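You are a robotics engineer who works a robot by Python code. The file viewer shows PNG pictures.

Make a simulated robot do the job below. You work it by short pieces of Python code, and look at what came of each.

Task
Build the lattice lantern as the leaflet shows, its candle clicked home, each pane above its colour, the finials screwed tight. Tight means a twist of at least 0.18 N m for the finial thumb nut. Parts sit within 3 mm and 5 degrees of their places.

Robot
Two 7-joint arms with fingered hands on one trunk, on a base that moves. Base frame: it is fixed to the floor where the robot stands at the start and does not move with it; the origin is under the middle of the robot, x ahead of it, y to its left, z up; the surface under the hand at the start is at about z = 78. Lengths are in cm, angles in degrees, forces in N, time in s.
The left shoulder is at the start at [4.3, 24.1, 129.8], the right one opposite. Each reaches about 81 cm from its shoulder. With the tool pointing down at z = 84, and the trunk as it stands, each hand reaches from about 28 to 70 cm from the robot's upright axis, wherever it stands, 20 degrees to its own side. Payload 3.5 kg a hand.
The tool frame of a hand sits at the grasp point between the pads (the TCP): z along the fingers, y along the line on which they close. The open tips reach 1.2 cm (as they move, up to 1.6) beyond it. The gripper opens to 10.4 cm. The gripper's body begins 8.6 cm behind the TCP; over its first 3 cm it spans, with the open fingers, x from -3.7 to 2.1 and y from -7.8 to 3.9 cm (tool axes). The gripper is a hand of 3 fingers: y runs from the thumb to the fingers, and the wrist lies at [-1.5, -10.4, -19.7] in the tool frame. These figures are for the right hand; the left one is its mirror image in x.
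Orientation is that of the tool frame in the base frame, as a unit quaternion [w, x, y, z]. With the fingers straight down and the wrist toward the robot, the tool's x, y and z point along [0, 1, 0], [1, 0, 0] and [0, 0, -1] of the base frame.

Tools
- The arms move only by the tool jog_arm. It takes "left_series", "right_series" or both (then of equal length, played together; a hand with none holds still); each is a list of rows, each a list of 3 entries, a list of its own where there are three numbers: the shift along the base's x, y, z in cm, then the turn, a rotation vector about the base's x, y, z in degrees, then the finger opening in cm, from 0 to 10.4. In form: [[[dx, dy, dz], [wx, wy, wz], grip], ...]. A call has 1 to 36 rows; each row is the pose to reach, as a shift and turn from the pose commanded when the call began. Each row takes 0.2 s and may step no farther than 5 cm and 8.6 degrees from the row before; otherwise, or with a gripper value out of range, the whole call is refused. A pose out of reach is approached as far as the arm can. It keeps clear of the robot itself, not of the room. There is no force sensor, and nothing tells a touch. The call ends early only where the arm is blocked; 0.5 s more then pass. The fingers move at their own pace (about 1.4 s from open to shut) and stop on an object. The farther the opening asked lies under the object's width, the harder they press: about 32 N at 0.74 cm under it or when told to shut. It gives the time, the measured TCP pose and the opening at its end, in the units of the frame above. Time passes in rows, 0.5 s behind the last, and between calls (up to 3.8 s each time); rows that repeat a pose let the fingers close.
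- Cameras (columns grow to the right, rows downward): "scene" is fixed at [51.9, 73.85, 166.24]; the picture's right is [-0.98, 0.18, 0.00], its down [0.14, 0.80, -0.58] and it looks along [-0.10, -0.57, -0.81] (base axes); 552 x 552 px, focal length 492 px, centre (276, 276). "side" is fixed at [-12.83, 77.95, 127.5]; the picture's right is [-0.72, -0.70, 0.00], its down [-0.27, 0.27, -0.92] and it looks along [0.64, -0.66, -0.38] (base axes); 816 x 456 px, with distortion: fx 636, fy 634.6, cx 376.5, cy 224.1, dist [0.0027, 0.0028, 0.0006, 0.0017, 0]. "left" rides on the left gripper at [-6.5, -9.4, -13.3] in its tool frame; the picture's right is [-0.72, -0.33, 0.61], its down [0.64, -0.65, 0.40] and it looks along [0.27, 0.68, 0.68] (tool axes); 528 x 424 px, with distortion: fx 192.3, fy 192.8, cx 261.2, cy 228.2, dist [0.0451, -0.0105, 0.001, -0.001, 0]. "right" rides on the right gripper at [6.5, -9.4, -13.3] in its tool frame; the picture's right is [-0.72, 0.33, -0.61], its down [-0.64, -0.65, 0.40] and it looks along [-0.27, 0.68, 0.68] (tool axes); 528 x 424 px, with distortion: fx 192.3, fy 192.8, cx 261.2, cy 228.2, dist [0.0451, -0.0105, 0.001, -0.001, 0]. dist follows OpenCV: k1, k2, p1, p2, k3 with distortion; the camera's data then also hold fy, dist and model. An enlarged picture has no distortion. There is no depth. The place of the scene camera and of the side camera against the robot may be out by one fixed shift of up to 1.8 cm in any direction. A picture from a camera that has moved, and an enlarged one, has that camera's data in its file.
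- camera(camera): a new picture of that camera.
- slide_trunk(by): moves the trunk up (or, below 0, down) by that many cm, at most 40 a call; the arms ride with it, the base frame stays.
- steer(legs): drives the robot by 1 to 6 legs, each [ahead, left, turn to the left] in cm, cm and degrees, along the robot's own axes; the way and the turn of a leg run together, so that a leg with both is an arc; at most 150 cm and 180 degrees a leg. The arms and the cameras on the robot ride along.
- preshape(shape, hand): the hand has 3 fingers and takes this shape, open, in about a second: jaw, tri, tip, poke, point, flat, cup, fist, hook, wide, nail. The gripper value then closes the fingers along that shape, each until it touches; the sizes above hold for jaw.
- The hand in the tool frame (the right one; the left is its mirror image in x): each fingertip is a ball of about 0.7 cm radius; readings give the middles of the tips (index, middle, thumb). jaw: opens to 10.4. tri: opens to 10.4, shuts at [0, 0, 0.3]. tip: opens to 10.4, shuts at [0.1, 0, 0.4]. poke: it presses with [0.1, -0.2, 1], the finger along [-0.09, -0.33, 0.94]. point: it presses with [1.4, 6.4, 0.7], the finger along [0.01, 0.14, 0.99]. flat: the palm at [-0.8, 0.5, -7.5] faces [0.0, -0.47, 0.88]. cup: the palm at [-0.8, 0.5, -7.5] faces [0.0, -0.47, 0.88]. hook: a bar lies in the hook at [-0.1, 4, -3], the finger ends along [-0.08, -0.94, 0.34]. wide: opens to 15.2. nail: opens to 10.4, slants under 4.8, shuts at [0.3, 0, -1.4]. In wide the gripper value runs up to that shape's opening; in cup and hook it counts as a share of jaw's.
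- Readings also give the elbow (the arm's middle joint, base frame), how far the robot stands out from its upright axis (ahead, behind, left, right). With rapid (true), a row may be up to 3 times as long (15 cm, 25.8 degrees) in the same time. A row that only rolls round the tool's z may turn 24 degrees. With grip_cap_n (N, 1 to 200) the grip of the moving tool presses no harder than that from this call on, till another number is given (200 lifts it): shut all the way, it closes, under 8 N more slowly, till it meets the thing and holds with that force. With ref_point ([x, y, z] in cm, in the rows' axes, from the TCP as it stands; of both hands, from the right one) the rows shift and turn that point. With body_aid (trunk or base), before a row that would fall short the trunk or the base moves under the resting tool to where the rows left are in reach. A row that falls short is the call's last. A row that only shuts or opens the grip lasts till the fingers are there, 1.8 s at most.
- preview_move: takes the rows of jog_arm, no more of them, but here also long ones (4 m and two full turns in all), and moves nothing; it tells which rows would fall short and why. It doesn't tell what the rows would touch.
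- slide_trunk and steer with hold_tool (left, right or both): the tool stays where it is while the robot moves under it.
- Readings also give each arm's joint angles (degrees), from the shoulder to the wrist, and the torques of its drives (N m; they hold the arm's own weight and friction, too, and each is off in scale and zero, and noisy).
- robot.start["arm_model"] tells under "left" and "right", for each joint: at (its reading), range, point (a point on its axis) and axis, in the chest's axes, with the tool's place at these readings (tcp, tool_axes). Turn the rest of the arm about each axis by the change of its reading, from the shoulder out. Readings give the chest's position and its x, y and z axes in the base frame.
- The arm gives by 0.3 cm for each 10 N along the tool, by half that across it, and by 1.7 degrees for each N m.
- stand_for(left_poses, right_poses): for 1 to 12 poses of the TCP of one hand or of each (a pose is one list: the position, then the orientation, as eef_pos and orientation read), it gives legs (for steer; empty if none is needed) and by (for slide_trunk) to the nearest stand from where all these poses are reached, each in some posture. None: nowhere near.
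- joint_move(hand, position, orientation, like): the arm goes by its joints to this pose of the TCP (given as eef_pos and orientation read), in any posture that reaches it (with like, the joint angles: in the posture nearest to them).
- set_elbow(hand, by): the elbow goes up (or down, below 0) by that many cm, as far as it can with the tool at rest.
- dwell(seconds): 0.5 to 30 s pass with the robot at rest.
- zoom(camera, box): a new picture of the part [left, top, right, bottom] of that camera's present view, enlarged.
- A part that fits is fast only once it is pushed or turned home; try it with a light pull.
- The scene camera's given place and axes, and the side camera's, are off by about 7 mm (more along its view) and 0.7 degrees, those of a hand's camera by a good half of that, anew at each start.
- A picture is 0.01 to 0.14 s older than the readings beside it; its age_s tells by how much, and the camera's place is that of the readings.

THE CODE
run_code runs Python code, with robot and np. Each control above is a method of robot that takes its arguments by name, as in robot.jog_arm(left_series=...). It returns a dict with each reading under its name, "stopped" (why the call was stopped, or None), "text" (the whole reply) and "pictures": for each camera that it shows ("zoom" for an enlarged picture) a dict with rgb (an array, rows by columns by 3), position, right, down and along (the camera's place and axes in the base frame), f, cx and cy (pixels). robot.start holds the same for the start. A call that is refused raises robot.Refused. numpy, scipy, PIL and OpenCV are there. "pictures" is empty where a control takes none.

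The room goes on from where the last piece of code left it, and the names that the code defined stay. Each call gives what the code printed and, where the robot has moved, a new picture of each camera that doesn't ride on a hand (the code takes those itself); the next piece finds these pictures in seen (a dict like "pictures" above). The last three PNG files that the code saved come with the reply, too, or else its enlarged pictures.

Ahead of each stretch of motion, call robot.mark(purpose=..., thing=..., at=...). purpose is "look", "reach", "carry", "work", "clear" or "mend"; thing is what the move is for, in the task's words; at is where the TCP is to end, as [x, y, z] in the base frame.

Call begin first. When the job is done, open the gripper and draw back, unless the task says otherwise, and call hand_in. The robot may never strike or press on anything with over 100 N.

Request:
begin()

```text
The code runs in /workdir/runs/start0.
time: 0.0
left_eef_pos: [37.17, 17.35, 102.61]
left_orientation: [0.0, 0.707, 0.707, 0.0]
left_width: 10.37
left_shape: jaw
left_fingertips: [[-0.53, 5.77, 0.25], [1.03, 5.86, 0.4], [0.04, -5.88, 0.19]]
left_joint angles: [12.5, 9.8, -18.1, 142.8, -0.3, -113.1, 20.4]
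left_joint torques: [5.1, 0.71, 0.79, 3.61, -0.2, 0.63, -0.02]
left_elbow: [11.46, 28.23, 100.66]
right_eef_pos: [49.58, -21.17, 103.56]
right_orientation: [0.0, 0.707, 0.707, 0.0]
right_width: 10.36
right_shape: jaw
right_fingertips: [[0.61, 5.85, 0.36], [-1.07, 5.87, 0.42], [-0.01, -5.88, 0.26]]
right_joint angles: [29.7, 12.7, -11.9, 116.6, 10.2, -102.8, 16.5]
right_joint torques: [14.57, 0.94, 1.71, 3.23, -0.12, 0.74, -0.01]
right_elbow: [19.75, -29.89, 104.74]
trunk travel left (down, up): [-39.4, 36.0]
robot x, y, heading: [-0.05, -0.1, 0.1]
stands out: [57.2, 24.0, 34.5, 36.0]
chest position: [2.34, 0.01, 129.87]
chest axes: [[0.9979, 0.0, -0.0648], [0.0, 1.0, 0.0], [0.0648, 0.0, 0.9979]]
at 0 s; pictures: scene, side
```

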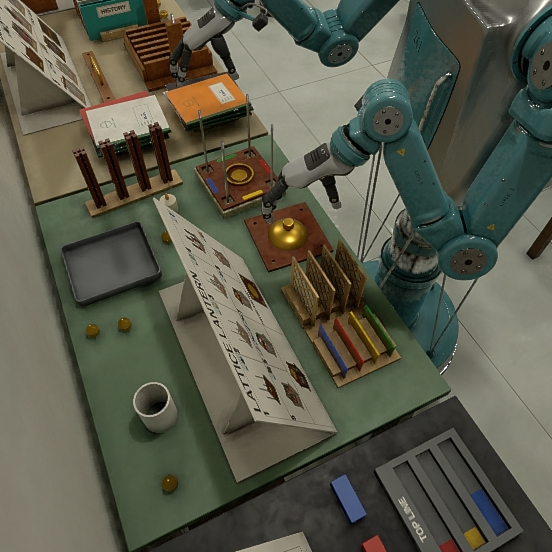

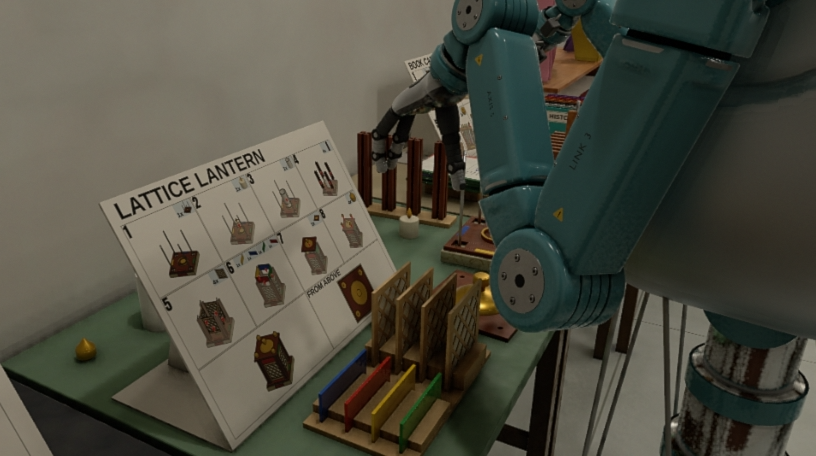

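```python
from PIL import Image
import os
print(os.getcwd())
def save(p,name):
    Image.fromarray(np.asarray(p['rgb']).astype('uint8')).save(name)
print(robot.start.keys())
for k,v in robot.start['pictures'].items():
    print(k,{a:b for a,b in v.items() if a!='rgb'})
r=robot.zoom(camera='side',box=[90,110,420,440]);save(r['pictures']['zoom'],'a.png')
print({a:b for a,b in r['pictures']['zoom'].items() if a!='rgb'}, r['pictures']['zoom']['rgb'].shape)
r=robot.camera(camera='left');save(r['pictures']['left'],'b.png')
r=robot.camera(camera='right');save(r['pictures']['right'],'c.png')
print(robot.start['arm_model'])
```

```text
/workdir/runs/start0
dict_keys(['stopped', 'text', 'time', 'left_eef_pos', 'left_orientation', 'left_width', 'left_shape', 'left_fingertips', 'left_joint angles', 'left_joint torques', 'left_elbow', 'right_eef_pos', 'right_orientation', 'right_width', 'right_shape', 'right_fingertips', 'right_joint angles', 'right_joint torques', 'right_elbow', 'trunk travel left (down, up)', 'robot x, y, heading', 'stands out', 'chest position', 'chest axes', 'pictures', 'arm_model'])
scene {'position': array([ 51.9 ,  73.85, 166.24]), 'right': array([-0.9845,  0.1754,  0.    ]), 'down': array([ 0.1424,  0.7995, -0.5836]), 'along': array([-0.1023, -0.5745, -0.8121]), 'f': 492.5, 'cx': 276.0, 'cy': 276.0, 'age_s': 0.123}
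right {'position': array([ 39.96, -14.61, 116.88]), 'right': array([ 0.3273, -0.7186,  0.6135]), 'down': array([-0.6518, -0.6419, -0.4042]), 'along': array([ 0.6842, -0.2676, -0.6785]), 'f': 192.3, 'cx': 261.2, 'cy': 228.2, 'fy': 192.8, 'dist': array([ 0.0451, -0.0105,  0.001 , -0.001 ,  0.    ]), 'model': 'radial', 'age_s': 0.129}
left {'position': array([ 27.64,  10.84, 116.14]), 'right': array([-0.328 , -0.7195, -0.6121]), 'down': array([-0.6543,  0.6404, -0.4021]), 'along': array([ 0.6814,  0.2686, -0.6808]), 'f': 192.3, 'cx': 261.2, 'cy': 228.2, 'fy': 192.8, 'dist': array([ 0.0451, -0.0105,  0.001 , -0.001 ,  0.    ]), 'model': 'radial', 'age_s': 0.124}
side {'position': array([-12.83,  77.95, 127.5 ]), 'right': array([-0.7175, -0.6966,  0.    ]), 'down': array([-0.2664,  0.2743, -0.924 ]), 'along': array([ 0.6437, -0.6629, -0.3824]), 'f': 636.0, 'cx': 376.5, 'cy': 224.1, 'fy': 634.6, 'dist': array([0.0027, 0.0028, 0.0006, 0.0017, 0.    ]), 'model': 'radial', 'age_s': 0.111}
{'position': array([-12.83,  77.95, 127.5 ]), 'right': array([-0.7175, -0.6966,  0.    ]), 'down': array([-0.2664,  0.2743, -0.924 ]), 'along': array([ 0.6437, -0.6629, -0.3824]), 'f': 870.0, 'cx': 574.5, 'cy': 156.6, 'age_s': 0.111} (453, 816, 3)
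{'left': {'at': [12.55, 9.79, -18.13, 142.8, -0.28, -113.12, 20.42], 'range': [[-66.0, 170.0], [-23.0, 147.0], [-147.0, 147.0], [2.0, 144.0], [-164.0, 164.0], [-115.0, 115.0], [-172.0, 172.0]], 'point': [[2.0, 17.35, 0.0], [2.0, 24.05, 0.0], [3.94, 25.59, -8.7], [11.15, 28.3, -28.57], [17.22, 25.03, -22.22], [24.74, 18.96, -5.95], [28.32, 18.96, -10.12]], 'axis': [[0.0, -1.0, 0.0], [0.9761, 0.0, 0.2172], [-0.214, -0.1701, 0.9619], [-0.2687, -0.9365, -0.2253], [-0.3973, 0.3209, -0.8597], [-0.2644, -0.9372, -0.2276], [-0.6522, -0.0001, 0.7581]], 'slides': [False, False, False, False, False, False, False], 'tcp': [36.43, 17.45, -24.96], 'tool_axes': [[-0.0002, 1.0, 0.0], [0.9979, 0.0002, 0.0646], [0.0646, 0.0, -0.9979]]}, 'right': {'at': [29.65, 12.71, -11.86, 116.59, 10.17, -102.78, 16.53], 'range': [[-66.0, 170.0], [-23.0, 147.0], [-147.0, 147.0], [2.0, 144.0], [-164.0, 164.0], [-115.0, 115.0], [-172.0, 172.0]], 'point': [[2.0, -17.35, 0.0], [2.0, -24.05, 0.0], [6.37, -26.04, -7.67], [19.06, -30.11, -24.29], [26.46, -27.95, -18.97], [37.14, -22.69, -4.25], [40.73, -22.69, -8.42]], 'axis': [[0.0, -1.0, 0.0], [-0.869, 0.0, -0.4947], [0.4826, -0.2201, -0.8477], [0.072, -0.9547, 0.2889], [0.5645, 0.2778, 0.7773], [0.2161, -0.9586, 0.1857], [0.6521, 0.0002, -0.7581]], 'slides': [False, False, False, False, False, False, False], 'tcp': [48.84, -21.18, -23.26], 'tool_axes': [[-0.0004, 1.0, -0.0001], [0.9979, 0.0004, 0.0645], [0.0645, -0.0001, -0.9979]]}}
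at 0 s; pictures: a.png, b.png, c.png
```

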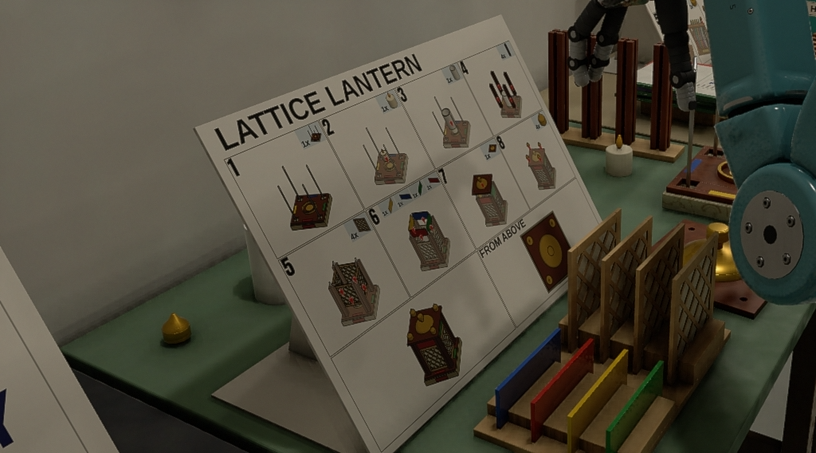

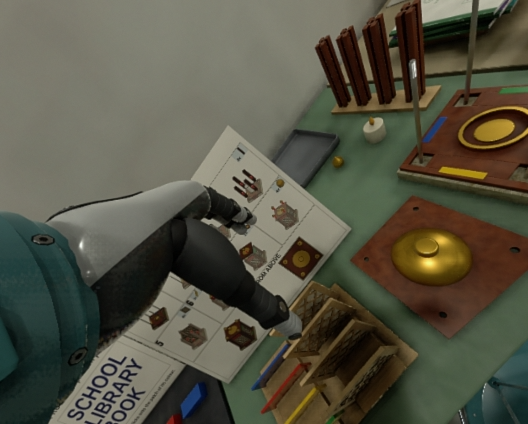

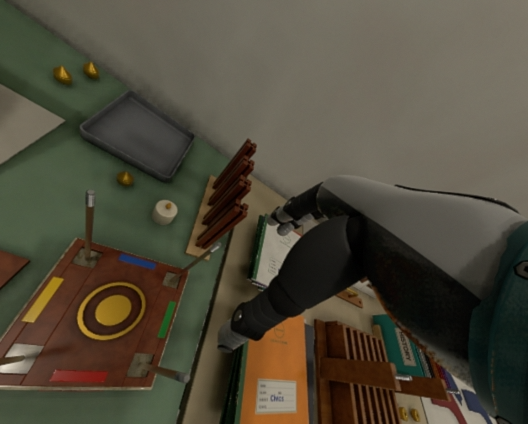

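```python
def z(cam,box,name,gain=1.0):
    r=robot.zoom(camera=cam,box=box);p=r['pictures']['zoom']
    Image.fromarray(np.clip(np.asarray(p['rgb']).astype(float)*gain,0,255).astype('uint8')).save(name);return p
z('side',[115,190,265,280],'a.png',1.5)
z('side',[230,140,380,240],'b.png',1.5)
z('side',[160,255,310,355],'c.png',1.5)
```

```text
at 0 s; pictures: a.png, b.png, c.png
```

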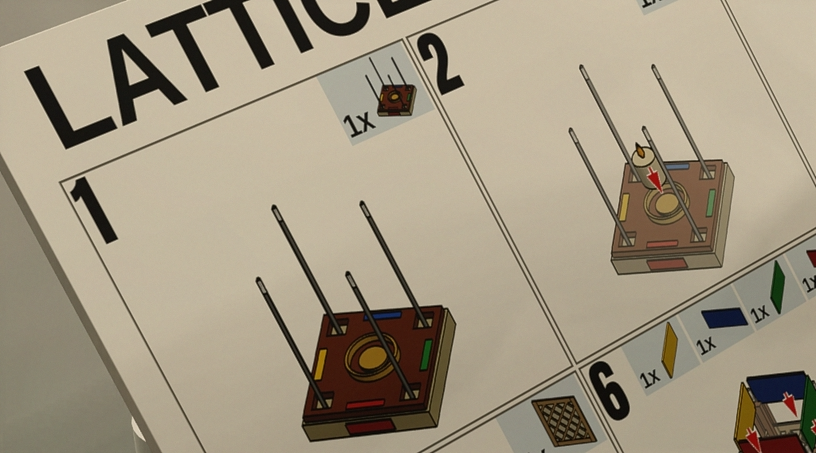

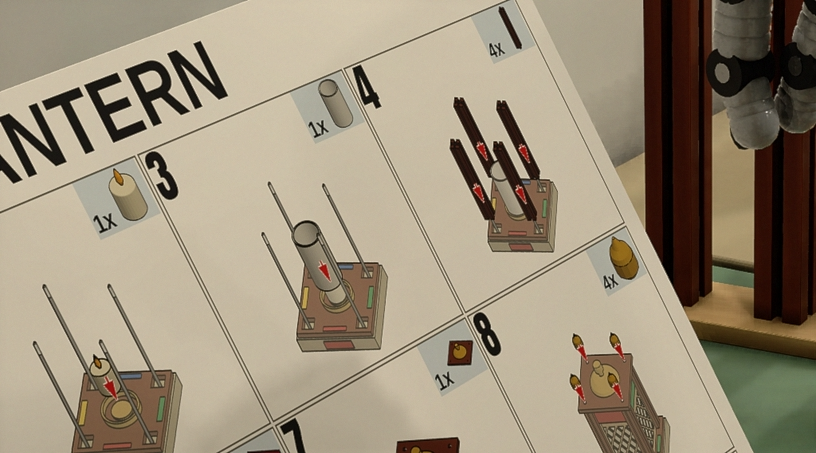

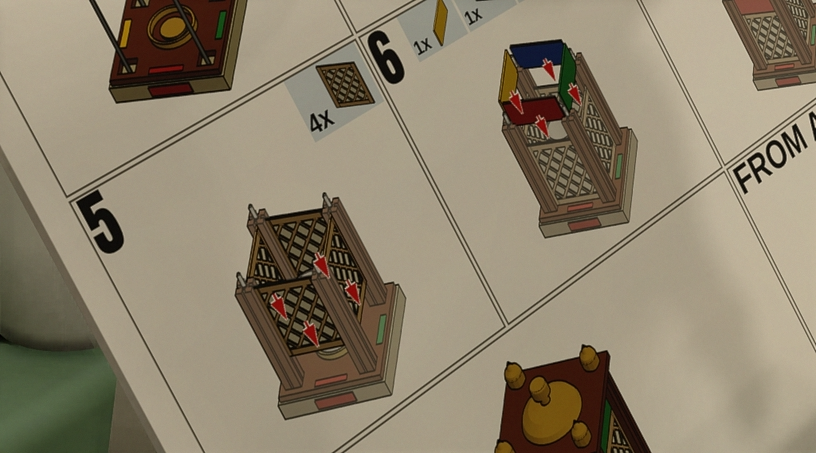

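```python
z('side',[245,200,385,290],'a.png',1.5)
z('side',[220,310,340,400],'b.png',1.5)
z('side',[290,245,410,335],'c.png',1.5)
```

```text
at 0 s; pictures: a.png, b.png, c.png
```

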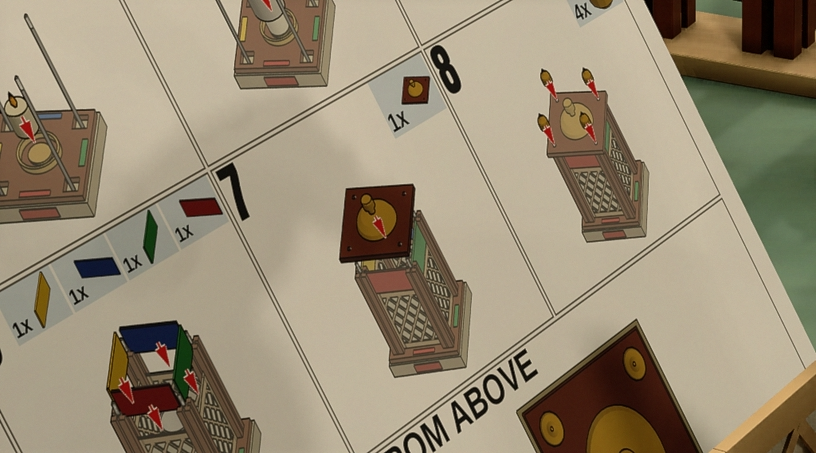

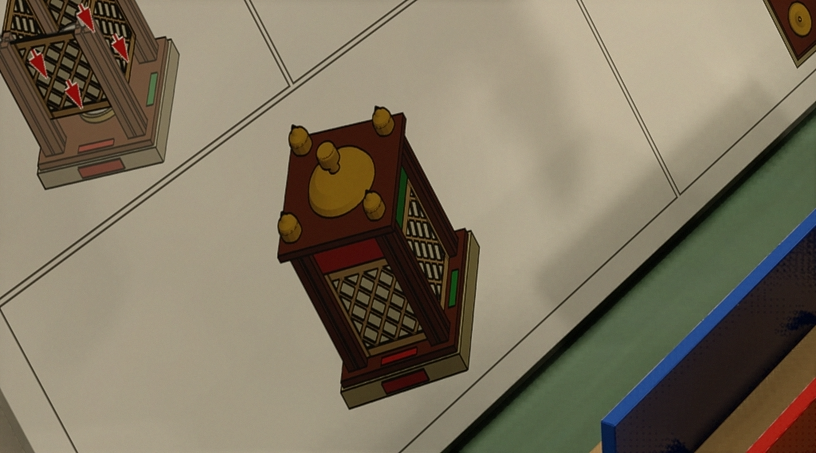

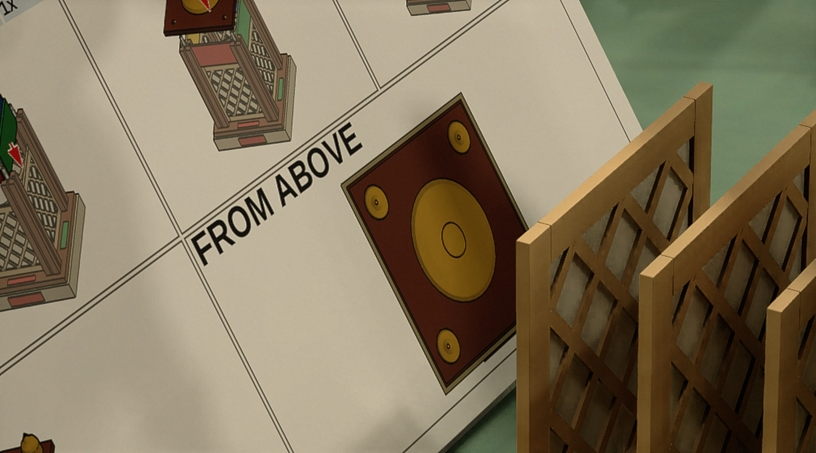

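```python
z('scene',[180,95,300,225],'a.png',1.5)
z('scene',[60,110,200,250],'b.png',1.5)
z('scene',[270,230,420,400],'c.png',1.5)
```

```text
at 0 s; pictures: a.png, b.png, c.png
```

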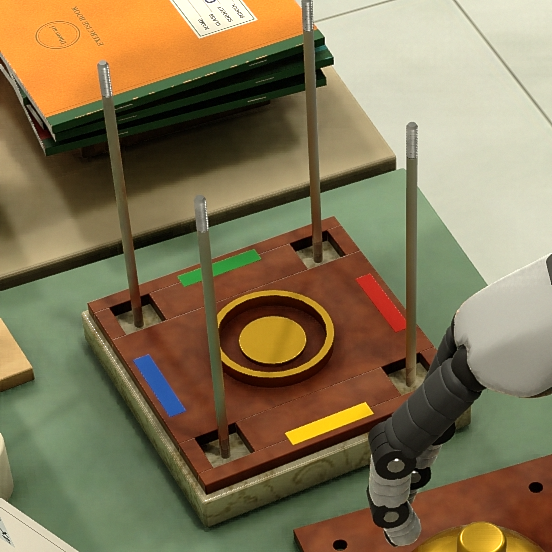

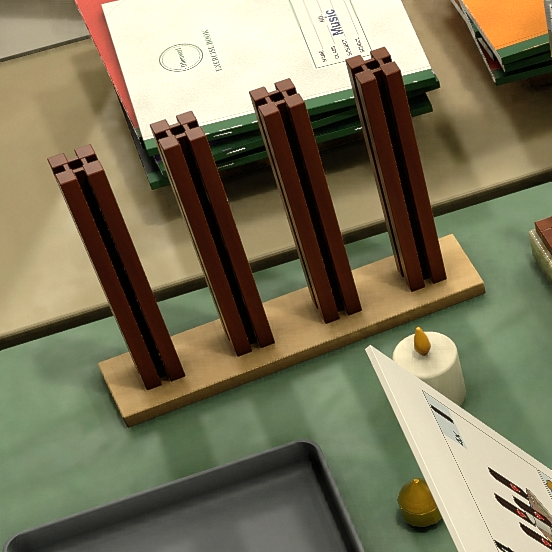

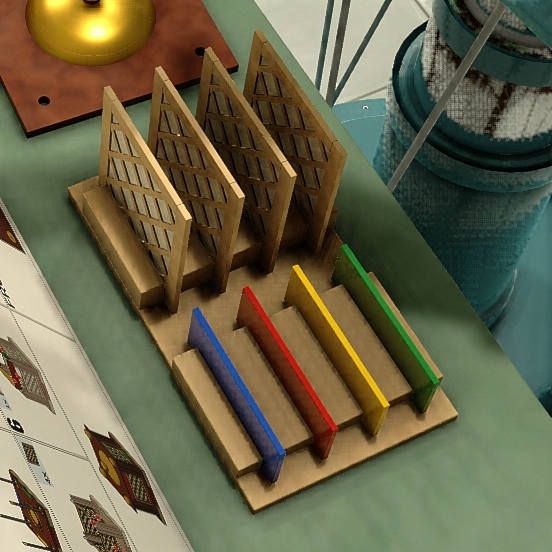

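```python
z('scene',[70,290,200,510],'a.png',1.5)
z('right',[0,170,230,400],'b.png',1.5)
z('left',[300,0,528,240],'c.png',1.5)
```

```text
at 0 s; pictures: a.png, b.png, c.png
```

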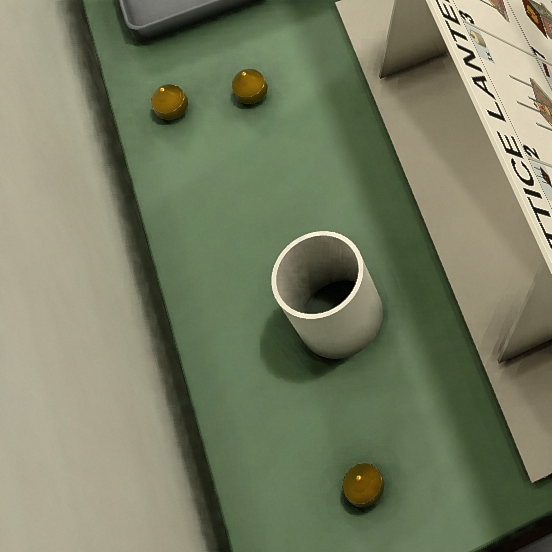

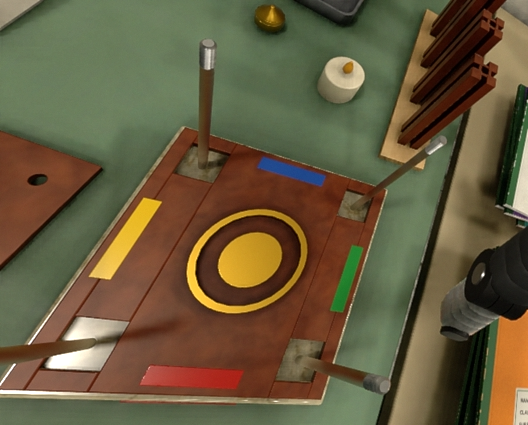

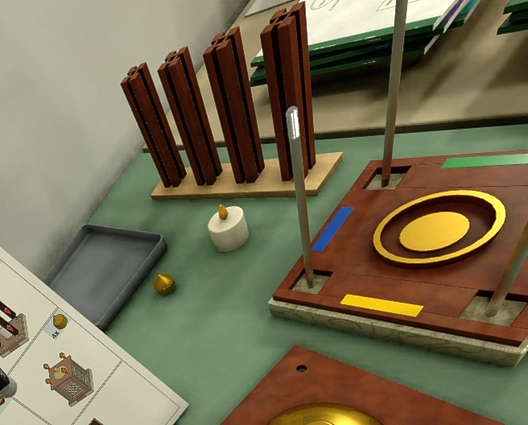

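```python
import cv2, pickle
from scipy.spatial.transform import Rotation as Rot
from scipy.optimize import least_squares
np.set_printoptions(precision=2,suppress=True,linewidth=150)
def ray(p,u,v):
    fy=p.get('fy',p['f'])
    if 'dist' in p:
        K=np.array([[p['f'],0,p['cx']],[0,fy,p['cy']],[0,0,1.]])
        x,y=cv2.undistortPoints(np.array([[[u,v]]],float),K,np.array(p['dist'],float))[0,0]
    else:
        x=(u-p['cx'])/p['f'];y=(v-p['cy'])/fy
    d=np.array(p['along'])+x*np.array(p['right'])+y*np.array(p['down'])
    return np.array(p['position'],float),d/np.linalg.norm(d)
def proj(p,X):
    X=np.atleast_2d(np.array(X,float))-p['position']
    c=np.stack([X@p['right'],X@p['down'],X@p['along']],1)
    fy=p.get('fy',p['f'])
    if 'dist' in p:
        K=np.array([[p['f'],0,p['cx']],[0,fy,p['cy']],[0,0,1.]])
        o=cv2.projectPoints(c,np.zeros(3),np.zeros(3),K,np.array(p['dist'],float))[0][:,0]
    else:
        o=np.stack([p['cx']+p['f']*c[:,0]/c[:,2],p['cy']+fy*c[:,1]/c[:,2]],1)
    return o if len(o)>1 else o[0]
def onz(p,u,v,zz):
    o,d=ray(p,u,v);return o+d*(zz-o[2])/d[2]
def tri(*obs):
    A=np.zeros((3,3));b=np.zeros(3);R=[ray(*o) for o in obs]
    for o,d in R:
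        M=np.eye(3)-np.outer(d,d);A+=M;b+=M@o
    X=np.linalg.solve(A,b)
    return X,[round(float(np.linalg.norm(np.cross(X-o,d))),2) for o,d in R]
S0=z('scene',[180,95,300,225],'a.png',1.5)
R0=z('right',[0,170,230,400],'b.png',1.5)
L0=z('left',[370,30,528,230],'c.png',1.5)
for p in (S0,R0,L0): print({a:b for a,b in p.items() if a!='rgb'},p['rgb'].shape)
# rod tips
print(tri((S0,200,197),(R0,208,42)))
print(tri((S0,103,62),(R0,443,139)))
print(tri((S0,222,455),(R0,203,165)))
print(tri((S0,139,325),(R0,355,208)))
print(tri((S0,318,261),(R0,305,362)))
print(tri((S0,272,340),(R0,250,260)))
print(tri((S0,411,385),(R0,90,346)))
```

```text
{'position': array([ 51.9 ,  73.85, 166.24]), 'right': array([-0.98,  0.18,  0.  ]), 'down': array([ 0.14,  0.8 , -0.58]), 'along': array([-0.1 , -0.57, -0.81]), 'f': 2091.1, 'cx': 428.9, 'cy': 768.6, 'age_s': 0.123} (552, 552, 3)
{'position': array([ 39.96, -14.61, 116.88]), 'right': array([ 0.33, -0.72,  0.61]), 'down': array([-0.65, -0.64, -0.4 ]), 'along': array([ 0.68, -0.27, -0.68]), 'f': 364.9, 'cx': 522.2, 'cy': 109.6, 'age_s': 0.129} (425, 528, 3)
{'position': array([ 27.64,  10.84, 116.14]), 'right': array([-0.33, -0.72, -0.61]), 'down': array([-0.65,  0.64, -0.4 ]), 'along': array([ 0.68,  0.27, -0.68]), 'f': 424.7, 'cx': -79.7, 'cy': 421.2, 'age_s': 0.124} (425, 528, 3)
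(array([ 48.09,  -7.83, 100.37]), [0.48, 0.48])
(array([ 51.62, -18.16, 100.68]), [0.82, 0.82])
(array([48.4 , -7.71, 83.01]), [0.51, 0.51])
(array([ 51.83, -18.31,  83.33]), [0.61, 0.61])
(array([ 41.21, -21.76,  83.78]), [0.29, 0.29])
(array([ 44.66, -14.6 ,  84.6 ]), [0.46, 0.46])
(array([ 37.6 , -11.24,  83.22]), [0.17, 0.17])
at 0 s; pictures: a.png, b.png, c.png
```

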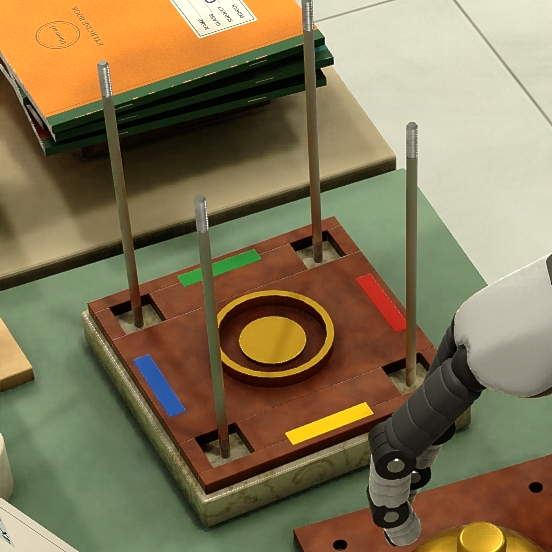

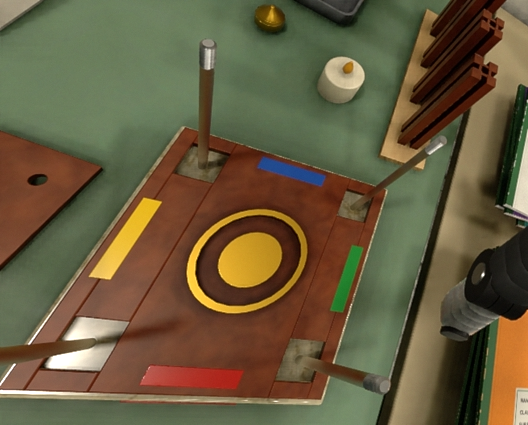

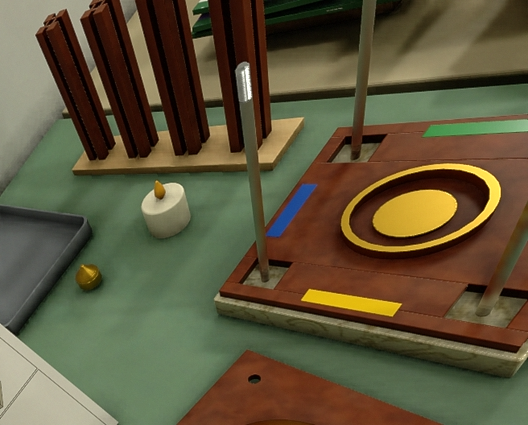

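```python
import time
V={}
def zz(cam,box,key=None,name=None,gain=1.4,up=1):
    r=robot.zoom(camera=cam,box=[float(b) for b in box]);p=r['pictures']['zoom'];p['cam']=cam
    if key: V[key]=p
    if name: show(p,name,gain,up)
    return p
def show(p,name,gain=1.4,up=1,pts=None,grid=50):
    im=np.clip(np.asarray(p['rgb']).astype(float)*gain,0,255).astype('uint8')
    if up!=1: im=cv2.resize(im,None,fx=up,fy=up,interpolation=cv2.INTER_CUBIC)
    im=np.ascontiguousarray(im)
    if pts is not None:
        for q in np.atleast_2d(pts):
            c=(int(round((q[0]+.5)*up-.5)),int(round((q[1]+.5)*up-.5)))
            cv2.drawMarker(im,c,(0,255,255),cv2.MARKER_CROSS,9,1)
    Image.fromarray(im).save(name)
t=time.time()
zz('scene',[190,135,282,227],'s_base','a.png')
zz('right',[0,225,200,400],'r_base','b.png')
zz('left',[390,70,528,200],'l_base','c.png')
print(time.time()-t)
```

```text
4.039842128753662
at 0 s; pictures: a.png, b.png, c.png
```

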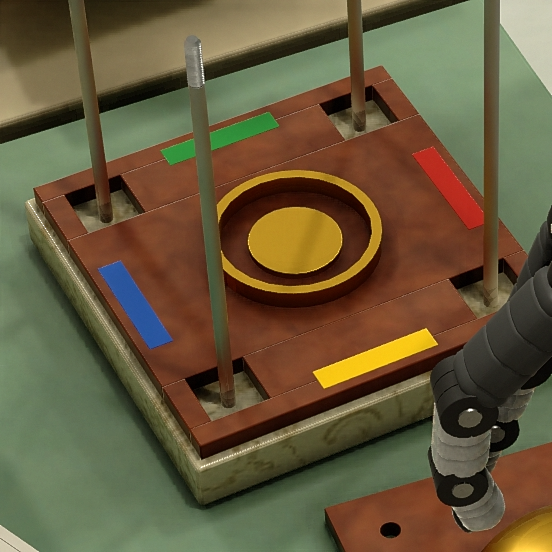

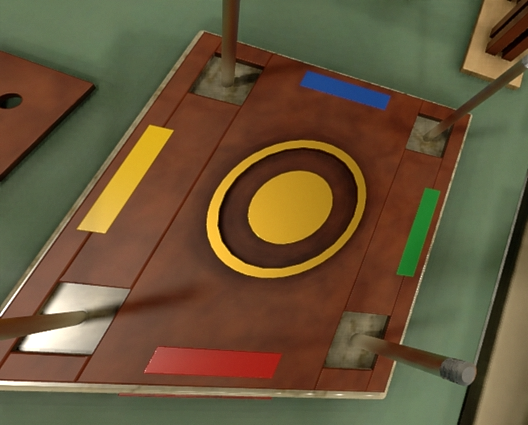

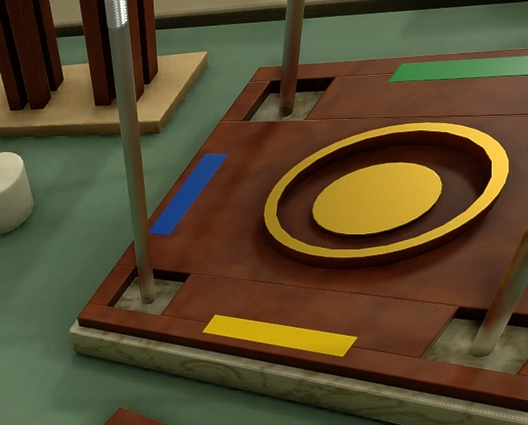

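```python
from scipy.ndimage import map_coordinates
def refine_quad(p,q,w=4,frac=(0.15,0.85)):
    im=np.asarray(p['rgb']).astype(float);q=np.array(q,float)
    for it in range(2):
        L=[]
        for i in range(4):
            a,b=q[i],q[(i+1)%4];d=(b-a);l=np.linalg.norm(d);d/=l;n=np.array([-d[1],d[0]])
            P=[]
            for s in np.linspace(frac[0],frac[1],max(5,int(l/2))):
                c=a+(b-a)*s;ts=np.arange(-w,w+.01,.25);xy=c+ts[:,None]*n
                pr=np.stack([map_coordinates(im[...,k],[xy[:,1],xy[:,0]],order=1) for k in range(3)],1)
                c0=pr[:3].mean(0);c1=pr[-3:].mean(0);f=(pr-c0)@(c1-c0)/((c1-c0)@(c1-c0)+1e-9)
                t0=w-np.trapezoid(np.clip(f,0,1),ts)
                P.append(c+t0*n)
            P=np.array(P);vx,vy,x0,y0=cv2.fitLine(P.astype('float32'),cv2.DIST_HUBER,0,.01,.01).ravel()
            L.append(np.cross([x0,y0,1],[x0+vx,y0+vy,1]))
        nq=[]
        for i in range(4):
            x=np.cross(L[i-1],L[i]);nq.append(x[:2]/x[2])
        q=np.array(nq)
    return q
OBS=[]  # (feature, viewkey, u, v, sigma px)
def addq(name,key,q,skip=()):
    r=refine_quad(V[key],q)
    print(name,key,np.abs(r-np.array(q)).max().round(1))
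    for i in range(4):
        if i not in skip: OBS.append((f'{name}{i}',key,r[i][0],r[i][1],1.0))
# order: seen from outside of the base: outer-left, outer-right, inner-right, inner-left
addq('Y','s_base',[(324,389),(438,345),(428,328),(313,371)])
addq('B','s_base',[(98,269),(152,349),(172,342),(119,261)])
addq('G','s_base',[(270,113),(162,150),(170,165),(279,127)])
addq('R','s_base',[(488,222),(433,147),(413,153),(470,228)],skip=(0,))
addq('Y','r_base',[(149,125),(78,229),(106,233),(174,129)])
addq('B','r_base',[(391,96),(307,71),(300,85),(386,109)])
addq('G','r_base',[(414,276),(440,190),(425,187),(396,274)])
addq('R','r_base',[(144,373),(275,378),(281,353),(157,347)])
addq('Y','l_base',[(202,332),(345,356),(358,337),(216,314)])
addq('B','l_base',[(207,153),(149,233),(169,234),(228,153)])
OBS+= [('G1','l_base',401,63,2),('G2','l_base',388,81,2)]
zz('scene',[240,195,332,287],'s_roof','a.png')
zz('left',[340,190,528,345],'l_roof','b.png')
zz('side',[410,200,546,276],'d_base','c.png')
```

```text
Y s_base 2.1
B s_base 2.7
G s_base 2.7
R s_base 2.4
Y r_base 1.9
B r_base 1.7
G r_base 1.4
R r_base 3.5
Y l_base 2.7
B l_base 2.3
at 0 s; pictures: a.png, b.png, c.png
```

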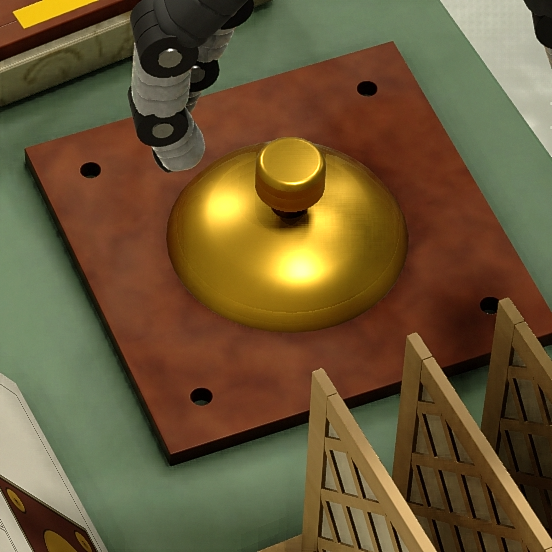

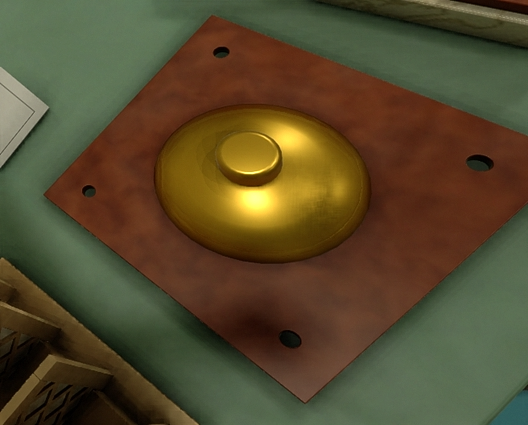

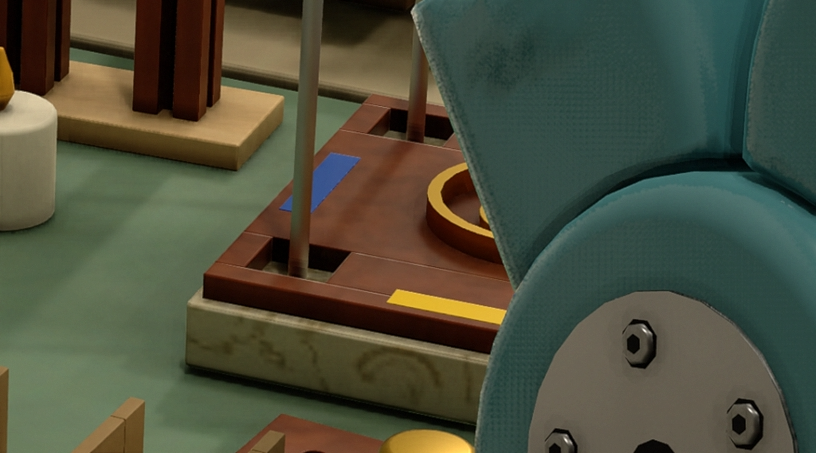

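```python
OBS+=[('Y0','d_base',387,301,2),('Y3','d_base',397,289,2),('B0','d_base',331,153,2),('B3','d_base',360,157,2),('B1','d_base',279,208,3)]
OBS+=[('rh0','s_roof',90,170,1),('rh1','s_roof',367,88.5,1),('rh3','s_roof',201,396.5,1),('rh2','s_roof',490,305,1.5),
('rh0','l_roof',221,52,1),('rh1','l_roof',480,162.5,1),('rh2','l_roof',290,339,1),('rh3','l_roof',89,191,1),
('rc0','s_roof',24,150,1.5),('rc1','s_roof',392,41,1.5),('rc3','s_roof',168,455,1.5),('rc0','l_roof',212,15,1.5),('rc3','l_roof',44,194,1.5),('rc2','l_roof',305,403,1.5),('rc0','d_base',283,414,2),
('knob','s_roof',290,161,1.5),('knob','l_roof',249,152,1.5),
('bc0','s_base',192,430,2),('bc0','l_base',78,313,4),('bc0','d_base',203,274,2),('bc0','r_base',206,31,2),
('bc1','s_base',35,189,1.5),('bc1','l_base',259,67,1.5),('bc1','d_base',370,95,2),('bc1','r_base',470,113,2),
('bc2','s_base',382,66,1.5),('bc2','r_base',383,393,3)]
zz('scene',[68,115,188,225],'s_post','a.png',up=1.5)
zz('right',[175,130,275,265],'r_post','b.png',up=1.5)
zz('side',[340,120,476,245],'d_post','c.png')
```

```text
at 0 s; pictures: a.png, b.png, c.png
```

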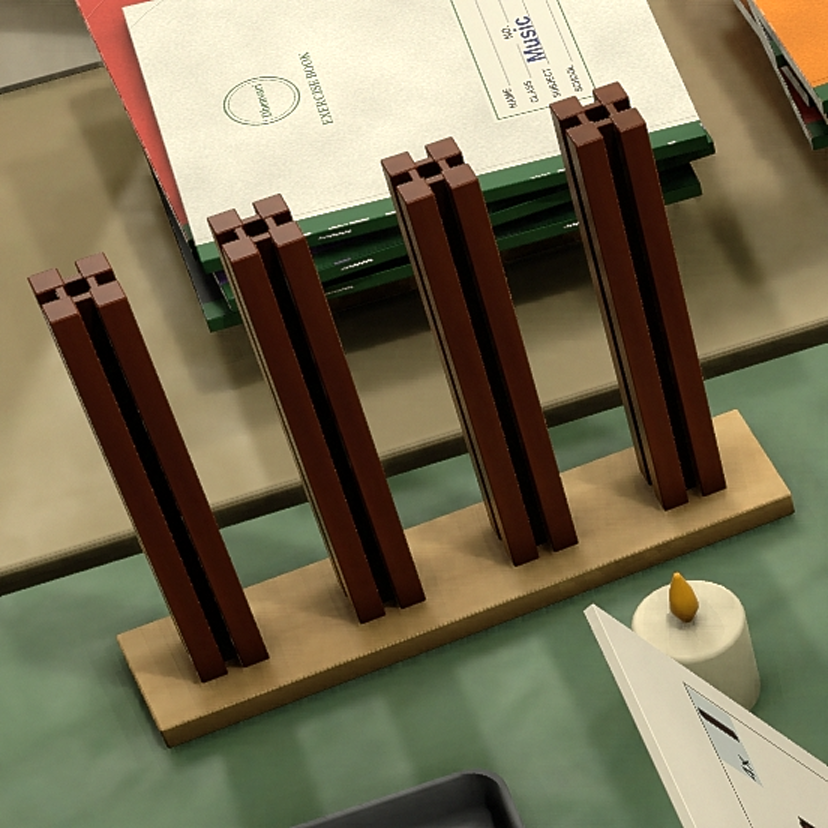

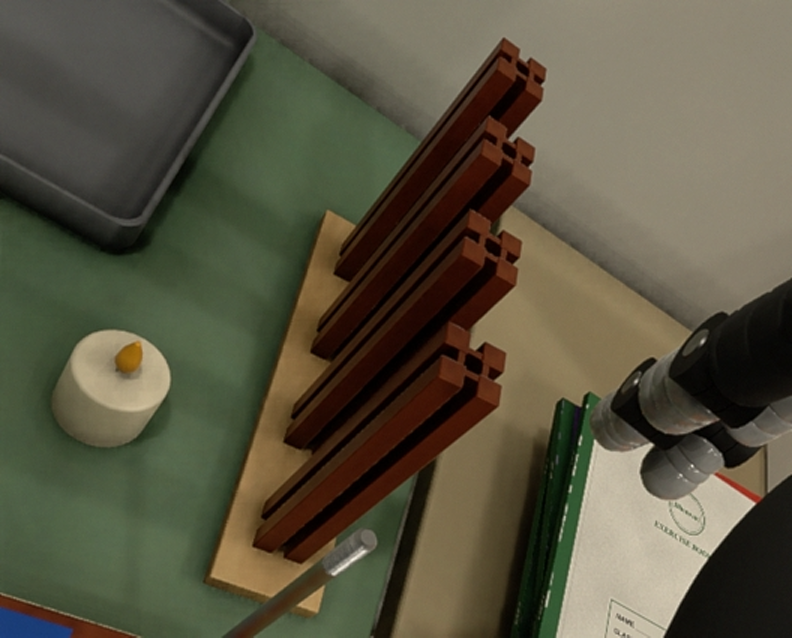

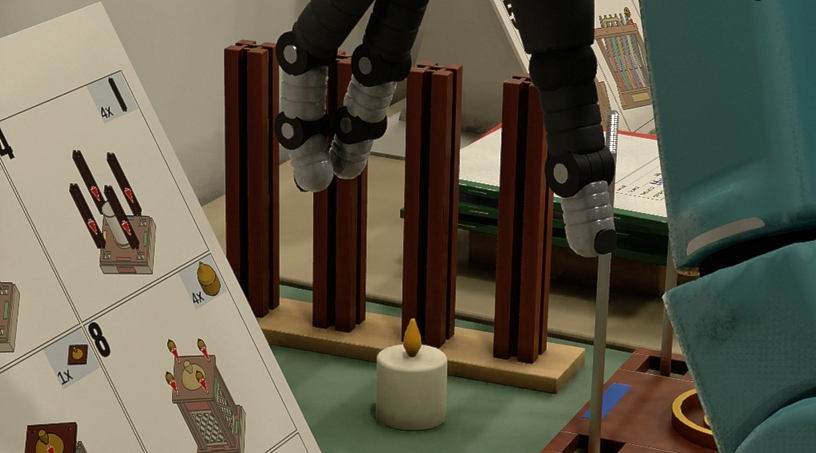

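```python
def addo(key,up,sig,**k):
    for n,(u,v) in k.items(): OBS.append((n,key,(u+.5)/up-.5,(v+.5)/up-.5,sig))
addo('s_post',1.5,1.0,P3=(77,287),P2=(255,227),P1=(429,170),P0=(597,113),pb1=(165,731),pb2=(791,497),pb3=(737,410),flame=(677,573),lf0=(593,603))
addo('r_post',1.5,1.2,P3=(522,67),P2=(509,151),P1=(493,244),P0=(473,361),pb1=(327,211),pb2=(206,578),flame=(139,342),rodBG=(369,539))
addo('d_post',1,1.5,pb2=(557,379),pb3=(585,348),flame=(414,318),lf0=(101,2),rodYB=(613,111))
addo('d_base',1,2,pb2=(238,147),pb3=(283,97))
addo('l_base',1,2,pb2=(159,121),pb3=(207,51))
addo('s_base',1,1.5,rodYB=(192,38))
V['S0']=S0;V['R0']=R0;V['L0']=L0;S0['cam']='scene';R0['cam']='right';L0['cam']='left'
addo('S0',1,1.5,rodBG=(103,63),rodRY=(412,124))
addo('R0',1,1.5,rodYB=(208,43),rodGR=(385,385))
addo('L0',1,1.5,rodYB=(243,63),flame=(158,180))
zz('scene',[275,235,375,335],'s_lat','a.png',up=1.5)
zz('side',[350,250,510,400],'d_lat','b.png')
zz('left',[245,270,425,424],'l_lat','c.png',up=1.5)
```

```text
at 0 s; pictures: a.png, b.png, c.png
```

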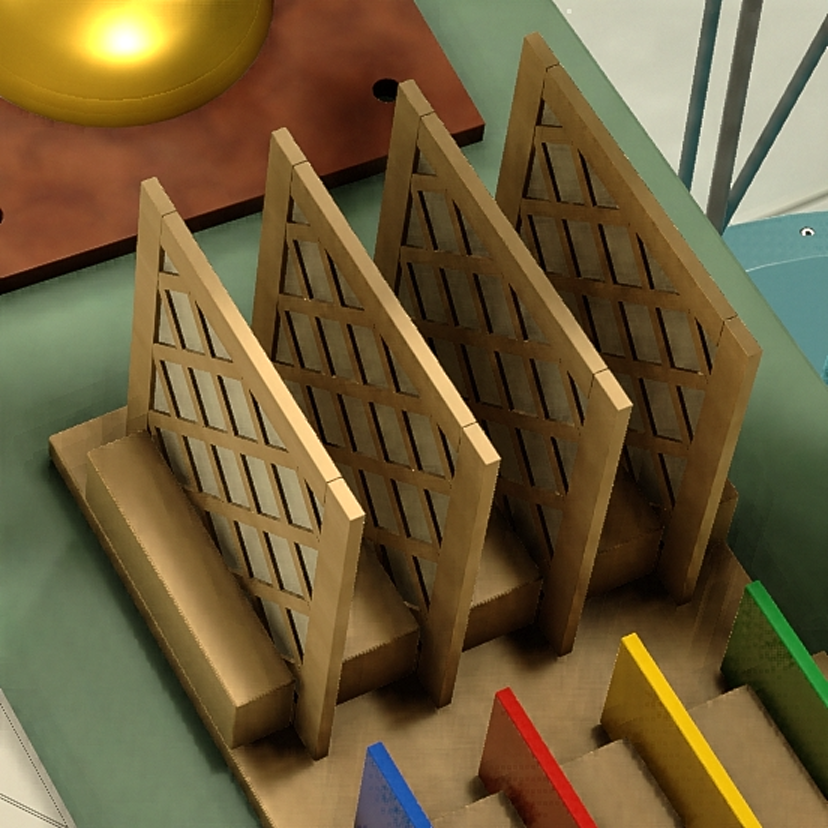

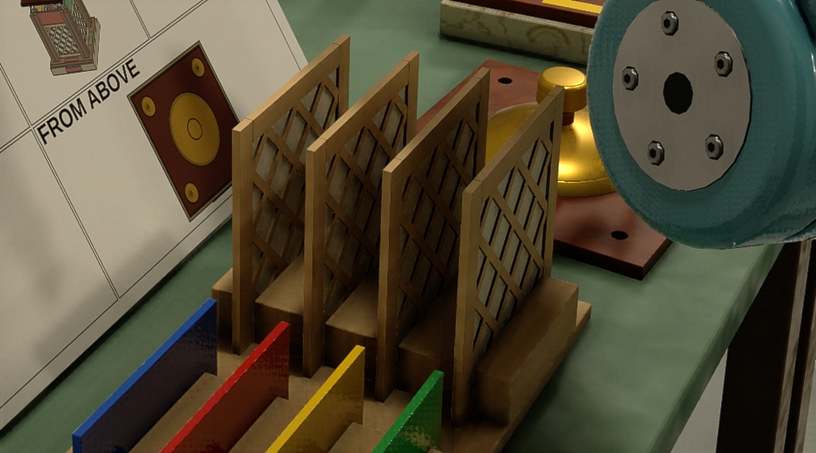

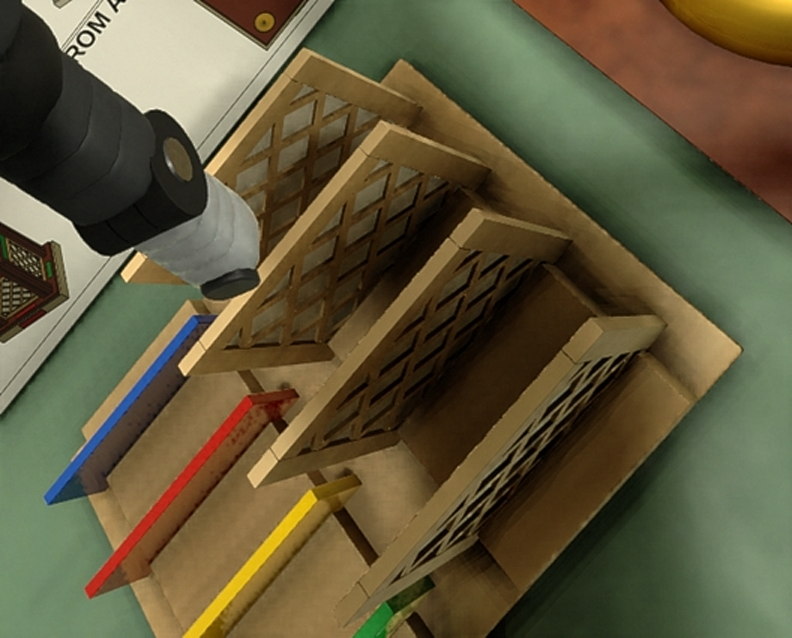

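```python
addo('s_lat',1.5,1.2,L0n=(148,179),L0p=(358,517),L1n=(278,130),L1p=(492,462),L2n=(405,82),L2p=(625,407),L3n=(532,35),L3p=(754,352),Bn=(374,745),Rn=(503,690),Yn=(629,635),Gn=(751,583),rc2=(483,123))
addo('d_lat',1,1.2,L0n=(346,36),L0p=(237,129),L1n=(414,52),L1p=(310,150),L2n=(484,69),L2p=(387,170),L3n=(558,87),L3p=(466,192),Bn=(213,299),Rn=(286,322),Yn=(361,346),Gn=(440,371),Bp=(77,434),rh0=(505,80),rh2=(619,235),rc2=(644,267),knob=(563,76))
addo('l_lat',1.5,1.2,L0n=(308,50),L0p=(124,278),L1n=(386,122),L1p=(184,372),L2n=(478,211),L2p=(254,483),L3n=(599,319),Bp=(47,500),Rp=(89,594),Rn=(251,395),Yn=(313,490))
CAMS=['scene','side','left','right']
CAL={c:np.zeros(6) for c in CAMS}
def axes(p):
    M=np.stack([p['right'],p['down'],p['along']],1).astype(float)
    U,_,Vt=np.linalg.svd(M);return U@Vt
def corr(p,cal=None):
    cal=CAL if cal is None else cal
    d=cal[p['cam']];M=axes(p);q=dict(p)
    q['position']=np.array(p['position'],float)+M@d[:3]
    M2=M@Rot.from_rotvec(np.radians(d[3:])).as_matrix()
    q['right'],q['down'],q['along']=M2.T
    return q
KNOWN={}
def ba(verbose=True,extra=None):
    global CAL,PT
    from collections import defaultdict
    g=defaultdict(list)
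    for o in OBS: g[o[0]].append(o)
    names=[n for n in g if len(set(o[1] for o in g[n]))>=2 or n in KNOWN]
    X0=[]
    for n in names:
        X0.append(KNOWN[n][0] if n in KNOWN else tri(*[(corr(V[o[1]]),o[2],o[3]) for o in g[n]])[0])
    obs=[o for n in names for o in g[n]];idx=np.array([names.index(o[0]) for o in obs])
    ci=np.array([CAMS.index(V[o[1]]['cam']) for o in obs])
    Ms=np.array([axes(V[o[1]]) for o in obs]);Ps=np.array([V[o[1]]['position'] for o in obs],float)
    fs=np.array([V[o[1]]['f'] for o in obs]);sg=np.array([o[4] for o in obs])
    xy=[]
    for o in obs:
        p=V[o[1]];_,d=ray(p,o[2],o[3]);c=np.linalg.solve(np.stack([p['right'],p['down'],p['along']],1),d);xy.append(c[:2]/c[2])
    xy=np.array(xy)
    def rep(x):
        cal=x[:24].reshape(4,6);X=x[27:].reshape(-1,3)
        c=np.einsum('nij,ni->nj',Ms,X[idx]-Ps)-cal[ci,:3]
        Rm=Rot.from_rotvec(np.radians(cal[:,3:])).as_matrix()[ci]
        c=np.einsum('nij,ni->nj',Rm,c)
        return (c[:,:2]/c[:,2:]-xy)*fs[:,None]
    Msc=axes(robot.start['pictures']['scene']);Msd=axes(robot.start['pictures']['side'])
    def res(x):
        cal=x[:24].reshape(4,6);sh=x[24:27];X=x[27:].reshape(-1,3)
        r=[(rep(x)/sg[:,None]).ravel(),sh/0.9,(cal[0,:3]-Msc.T@sh)/[.4,.4,.7],(cal[1,:3]-Msd.T@sh)/[.4,.4,.7],cal[:2,3:].ravel()/.45,cal[2:,:3].ravel()/.27,cal[2:,3:].ravel()/.27]
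        for n in KNOWN:
            if n in names: r.append((X[names.index(n)]-KNOWN[n][0])/KNOWN[n][1])
        if extra: r.append(extra(dict(zip(names,X))))
        return np.concatenate(r)
    x0=np.concatenate([np.concatenate([CAL[c] for c in CAMS]),np.zeros(3),np.array(X0).ravel()])
    s=least_squares(res,x0,loss='soft_l1',f_scale=2)
    CAL={c:s.x[6*i:6*i+6] for i,c in enumerate(CAMS)};PT=dict(zip(names,s.x[27:].reshape(-1,3)))
    e=rep(s.x)
    if verbose:
        print('rms',np.sqrt((e**2).mean()),'shift',s.x[24:27])
        for c in CAMS: print(c,CAL[c])
        for o,ee in zip(obs,e):
            if np.linalg.norm(ee)>2.5*o[4]: print('  out',o[:2],ee)
def lvl(P):
    r=[]
    for grp in ([a+str(i) for a in 'YBGR' for i in range(4)],['rh0','rh1','rh2','rh3','rc0','rc1','rc2','rc3'],['P0','P1','P2','P3']):
        zs=np.array([P[n][2] for n in grp if n in P]);r+=list((zs-zs.mean())/0.03)
    zs=np.array([P[f'L{i}{e}'][2] for i in range(4) for e in 'np']);r+=list((zs-zs.mean())/0.06)
    return np.array(r)
ba(extra=lvl)
for n in PT: print(n,PT[n])
```

```text
rms 1.003219227957539 shift [ 0.54 -0.6  -0.16]
scene [-0.95  0.06  0.96 -0.96  0.55 -0.05]
side [ 0.37 -0.46  0.5   0.08  0.   -0.1 ]
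left [-0.    0.11 -0.56 -0.23 -0.09  0.32]
right [-0.09 -0.17  0.39 -0.07  0.1   0.04]
  out ('bc0', 's_base') [ 3.04 13.09]
Y0 [45.03 -6.49 81.46]
Y1 [40.28 -8.07 81.46]
Y2 [40.59 -9.03 81.46]
Y3 [45.35 -7.46 81.46]
B0 [ 53.02 -14.49  81.47]
B1 [51.44 -9.71 81.47]
B2 [ 50.48 -10.03  81.46]
B3 [ 52.05 -14.8   81.47]
G0 [ 45.03 -22.46  81.47]
G1 [ 49.78 -20.91  81.47]
G2 [ 49.46 -19.96  81.47]
G3 [ 44.71 -21.52  81.47]
R1 [ 38.62 -19.24  81.46]
R2 [ 39.57 -18.92  81.47]
R3 [ 37.98 -14.16  81.45]
rh0 [43.36 -1.09 78.91]
rh1 [31.96 -3.4  78.9 ]
rh3 [41.05 10.29 78.9 ]
rh2 [29.68  8.01 78.9 ]
rc0 [45.68 -2.61 78.9 ]
rc3 [42.66 12.63 78.89]
rc2 [27.35  9.53 78.89]
knob [36.53  3.45 83.29]
bc0 [50.27 -4.57 81.39]
bc1 [ 55.07 -19.47  81.49]
bc2 [ 39.91 -24.6   81.34]
P3 [ 78.25 -12.85  95.32]
P2 [ 72.99 -14.75  95.31]
P1 [ 67.72 -16.51  95.32]
P0 [ 62.44 -18.37  95.32]
pb1 [80.27 -9.66 79.19]
pb2 [ 58.73 -17.15  79.18]
pb3 [ 60.36 -21.78  79.27]
flame [62.39 -9.18 84.02]
lf0 [ 62.    12.45 104.74]
rodBG [ 52.31 -18.13  98.52]
rodYB [48.67 -7.1  98.56]
L0n [38.71 17.88 89.87]
L0p [36.   27.73 89.89]
L1n [35.44 16.99 89.87]
L1p [32.72 26.84 89.85]
L2n [32.18 16.14 89.88]
L2p [29.44 25.93 89.87]
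L3n [28.89 15.19 89.83]
L3p [26.21 25.02 89.86]
Bn [35.51 29.64 82.85]
Rn [32.23 28.7  82.82]
Yn [28.96 27.82 82.84]
Gn [25.66 26.88 82.77]
Bp [32.81 39.46 82.83]
at 0 s; pictures: none, as the robot has not moved
```

```python
OBS[:]=[o for o in OBS if not (o[0]=='bc0')]
ba(verbose=False,extra=lvl)
sc=dict(robot.start['pictures']['scene']);sc['cam']='scene';sd=dict(robot.start['pictures']['side']);sd['cam']='side'
V['sc']=sc;V['sd']=sd
C=corr(sc);D=corr(sd)
for n,uv in dict(f1=(92,331),f2=(124,325),f3=(170,484),f4=(167,238),chim=(160,418),lfa=(336,432),lfb=(238,481),lfc=(159,291),tr1=(62,250),tr2=(149,221),tr3=(161,273),tr4=(75,305),tabA=(452,393),tabB=(130,551),tabC=(268,134),tabD=(36,207)).items():
    print(n,onz(C,*uv,78.5))
print('leaf top near',tri((C,254,422),(D,100,203)))
zz('scene',[110,360,202,452],'s_chim','a.png')
zz('scene',[245,70,425,250],'s_hand','b.png',up=1.5)
zz('scene',[160,0,290,100],'s_handR','c.png',up=1.5)
```

```text
f1 [79.58 20.7  78.5 ]
f2 [73.33 20.44 78.5 ]
f3 [66.07 52.23 78.5 ]
f4 [63.6 -0.6 78.5]
chim [67.16 40.75 78.5 ]
lfa [36.81 48.77 78.5 ]
lfb [54.91 53.77 78.5 ]
lfc [66.05 13.49 78.5 ]
tr1 [86.69 -1.19 78.5 ]
tr2 [67.42 -6.42 78.5 ]
tr3 [65.41  8.91 78.5 ]
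tr4 [83.18 13.93 78.5 ]
tabA [13.88 45.6  78.5 ]
tabB [72.72 60.92 78.5 ]
tabC [ 34.94 -31.99  78.5 ]
tabD [ 93.52 -15.45  78.5 ]
leaf top near (array([ 51.33,  52.9 , 104.44]), [0.11, 0.11])
at 0 s; pictures: a.png, b.png, c.png
```

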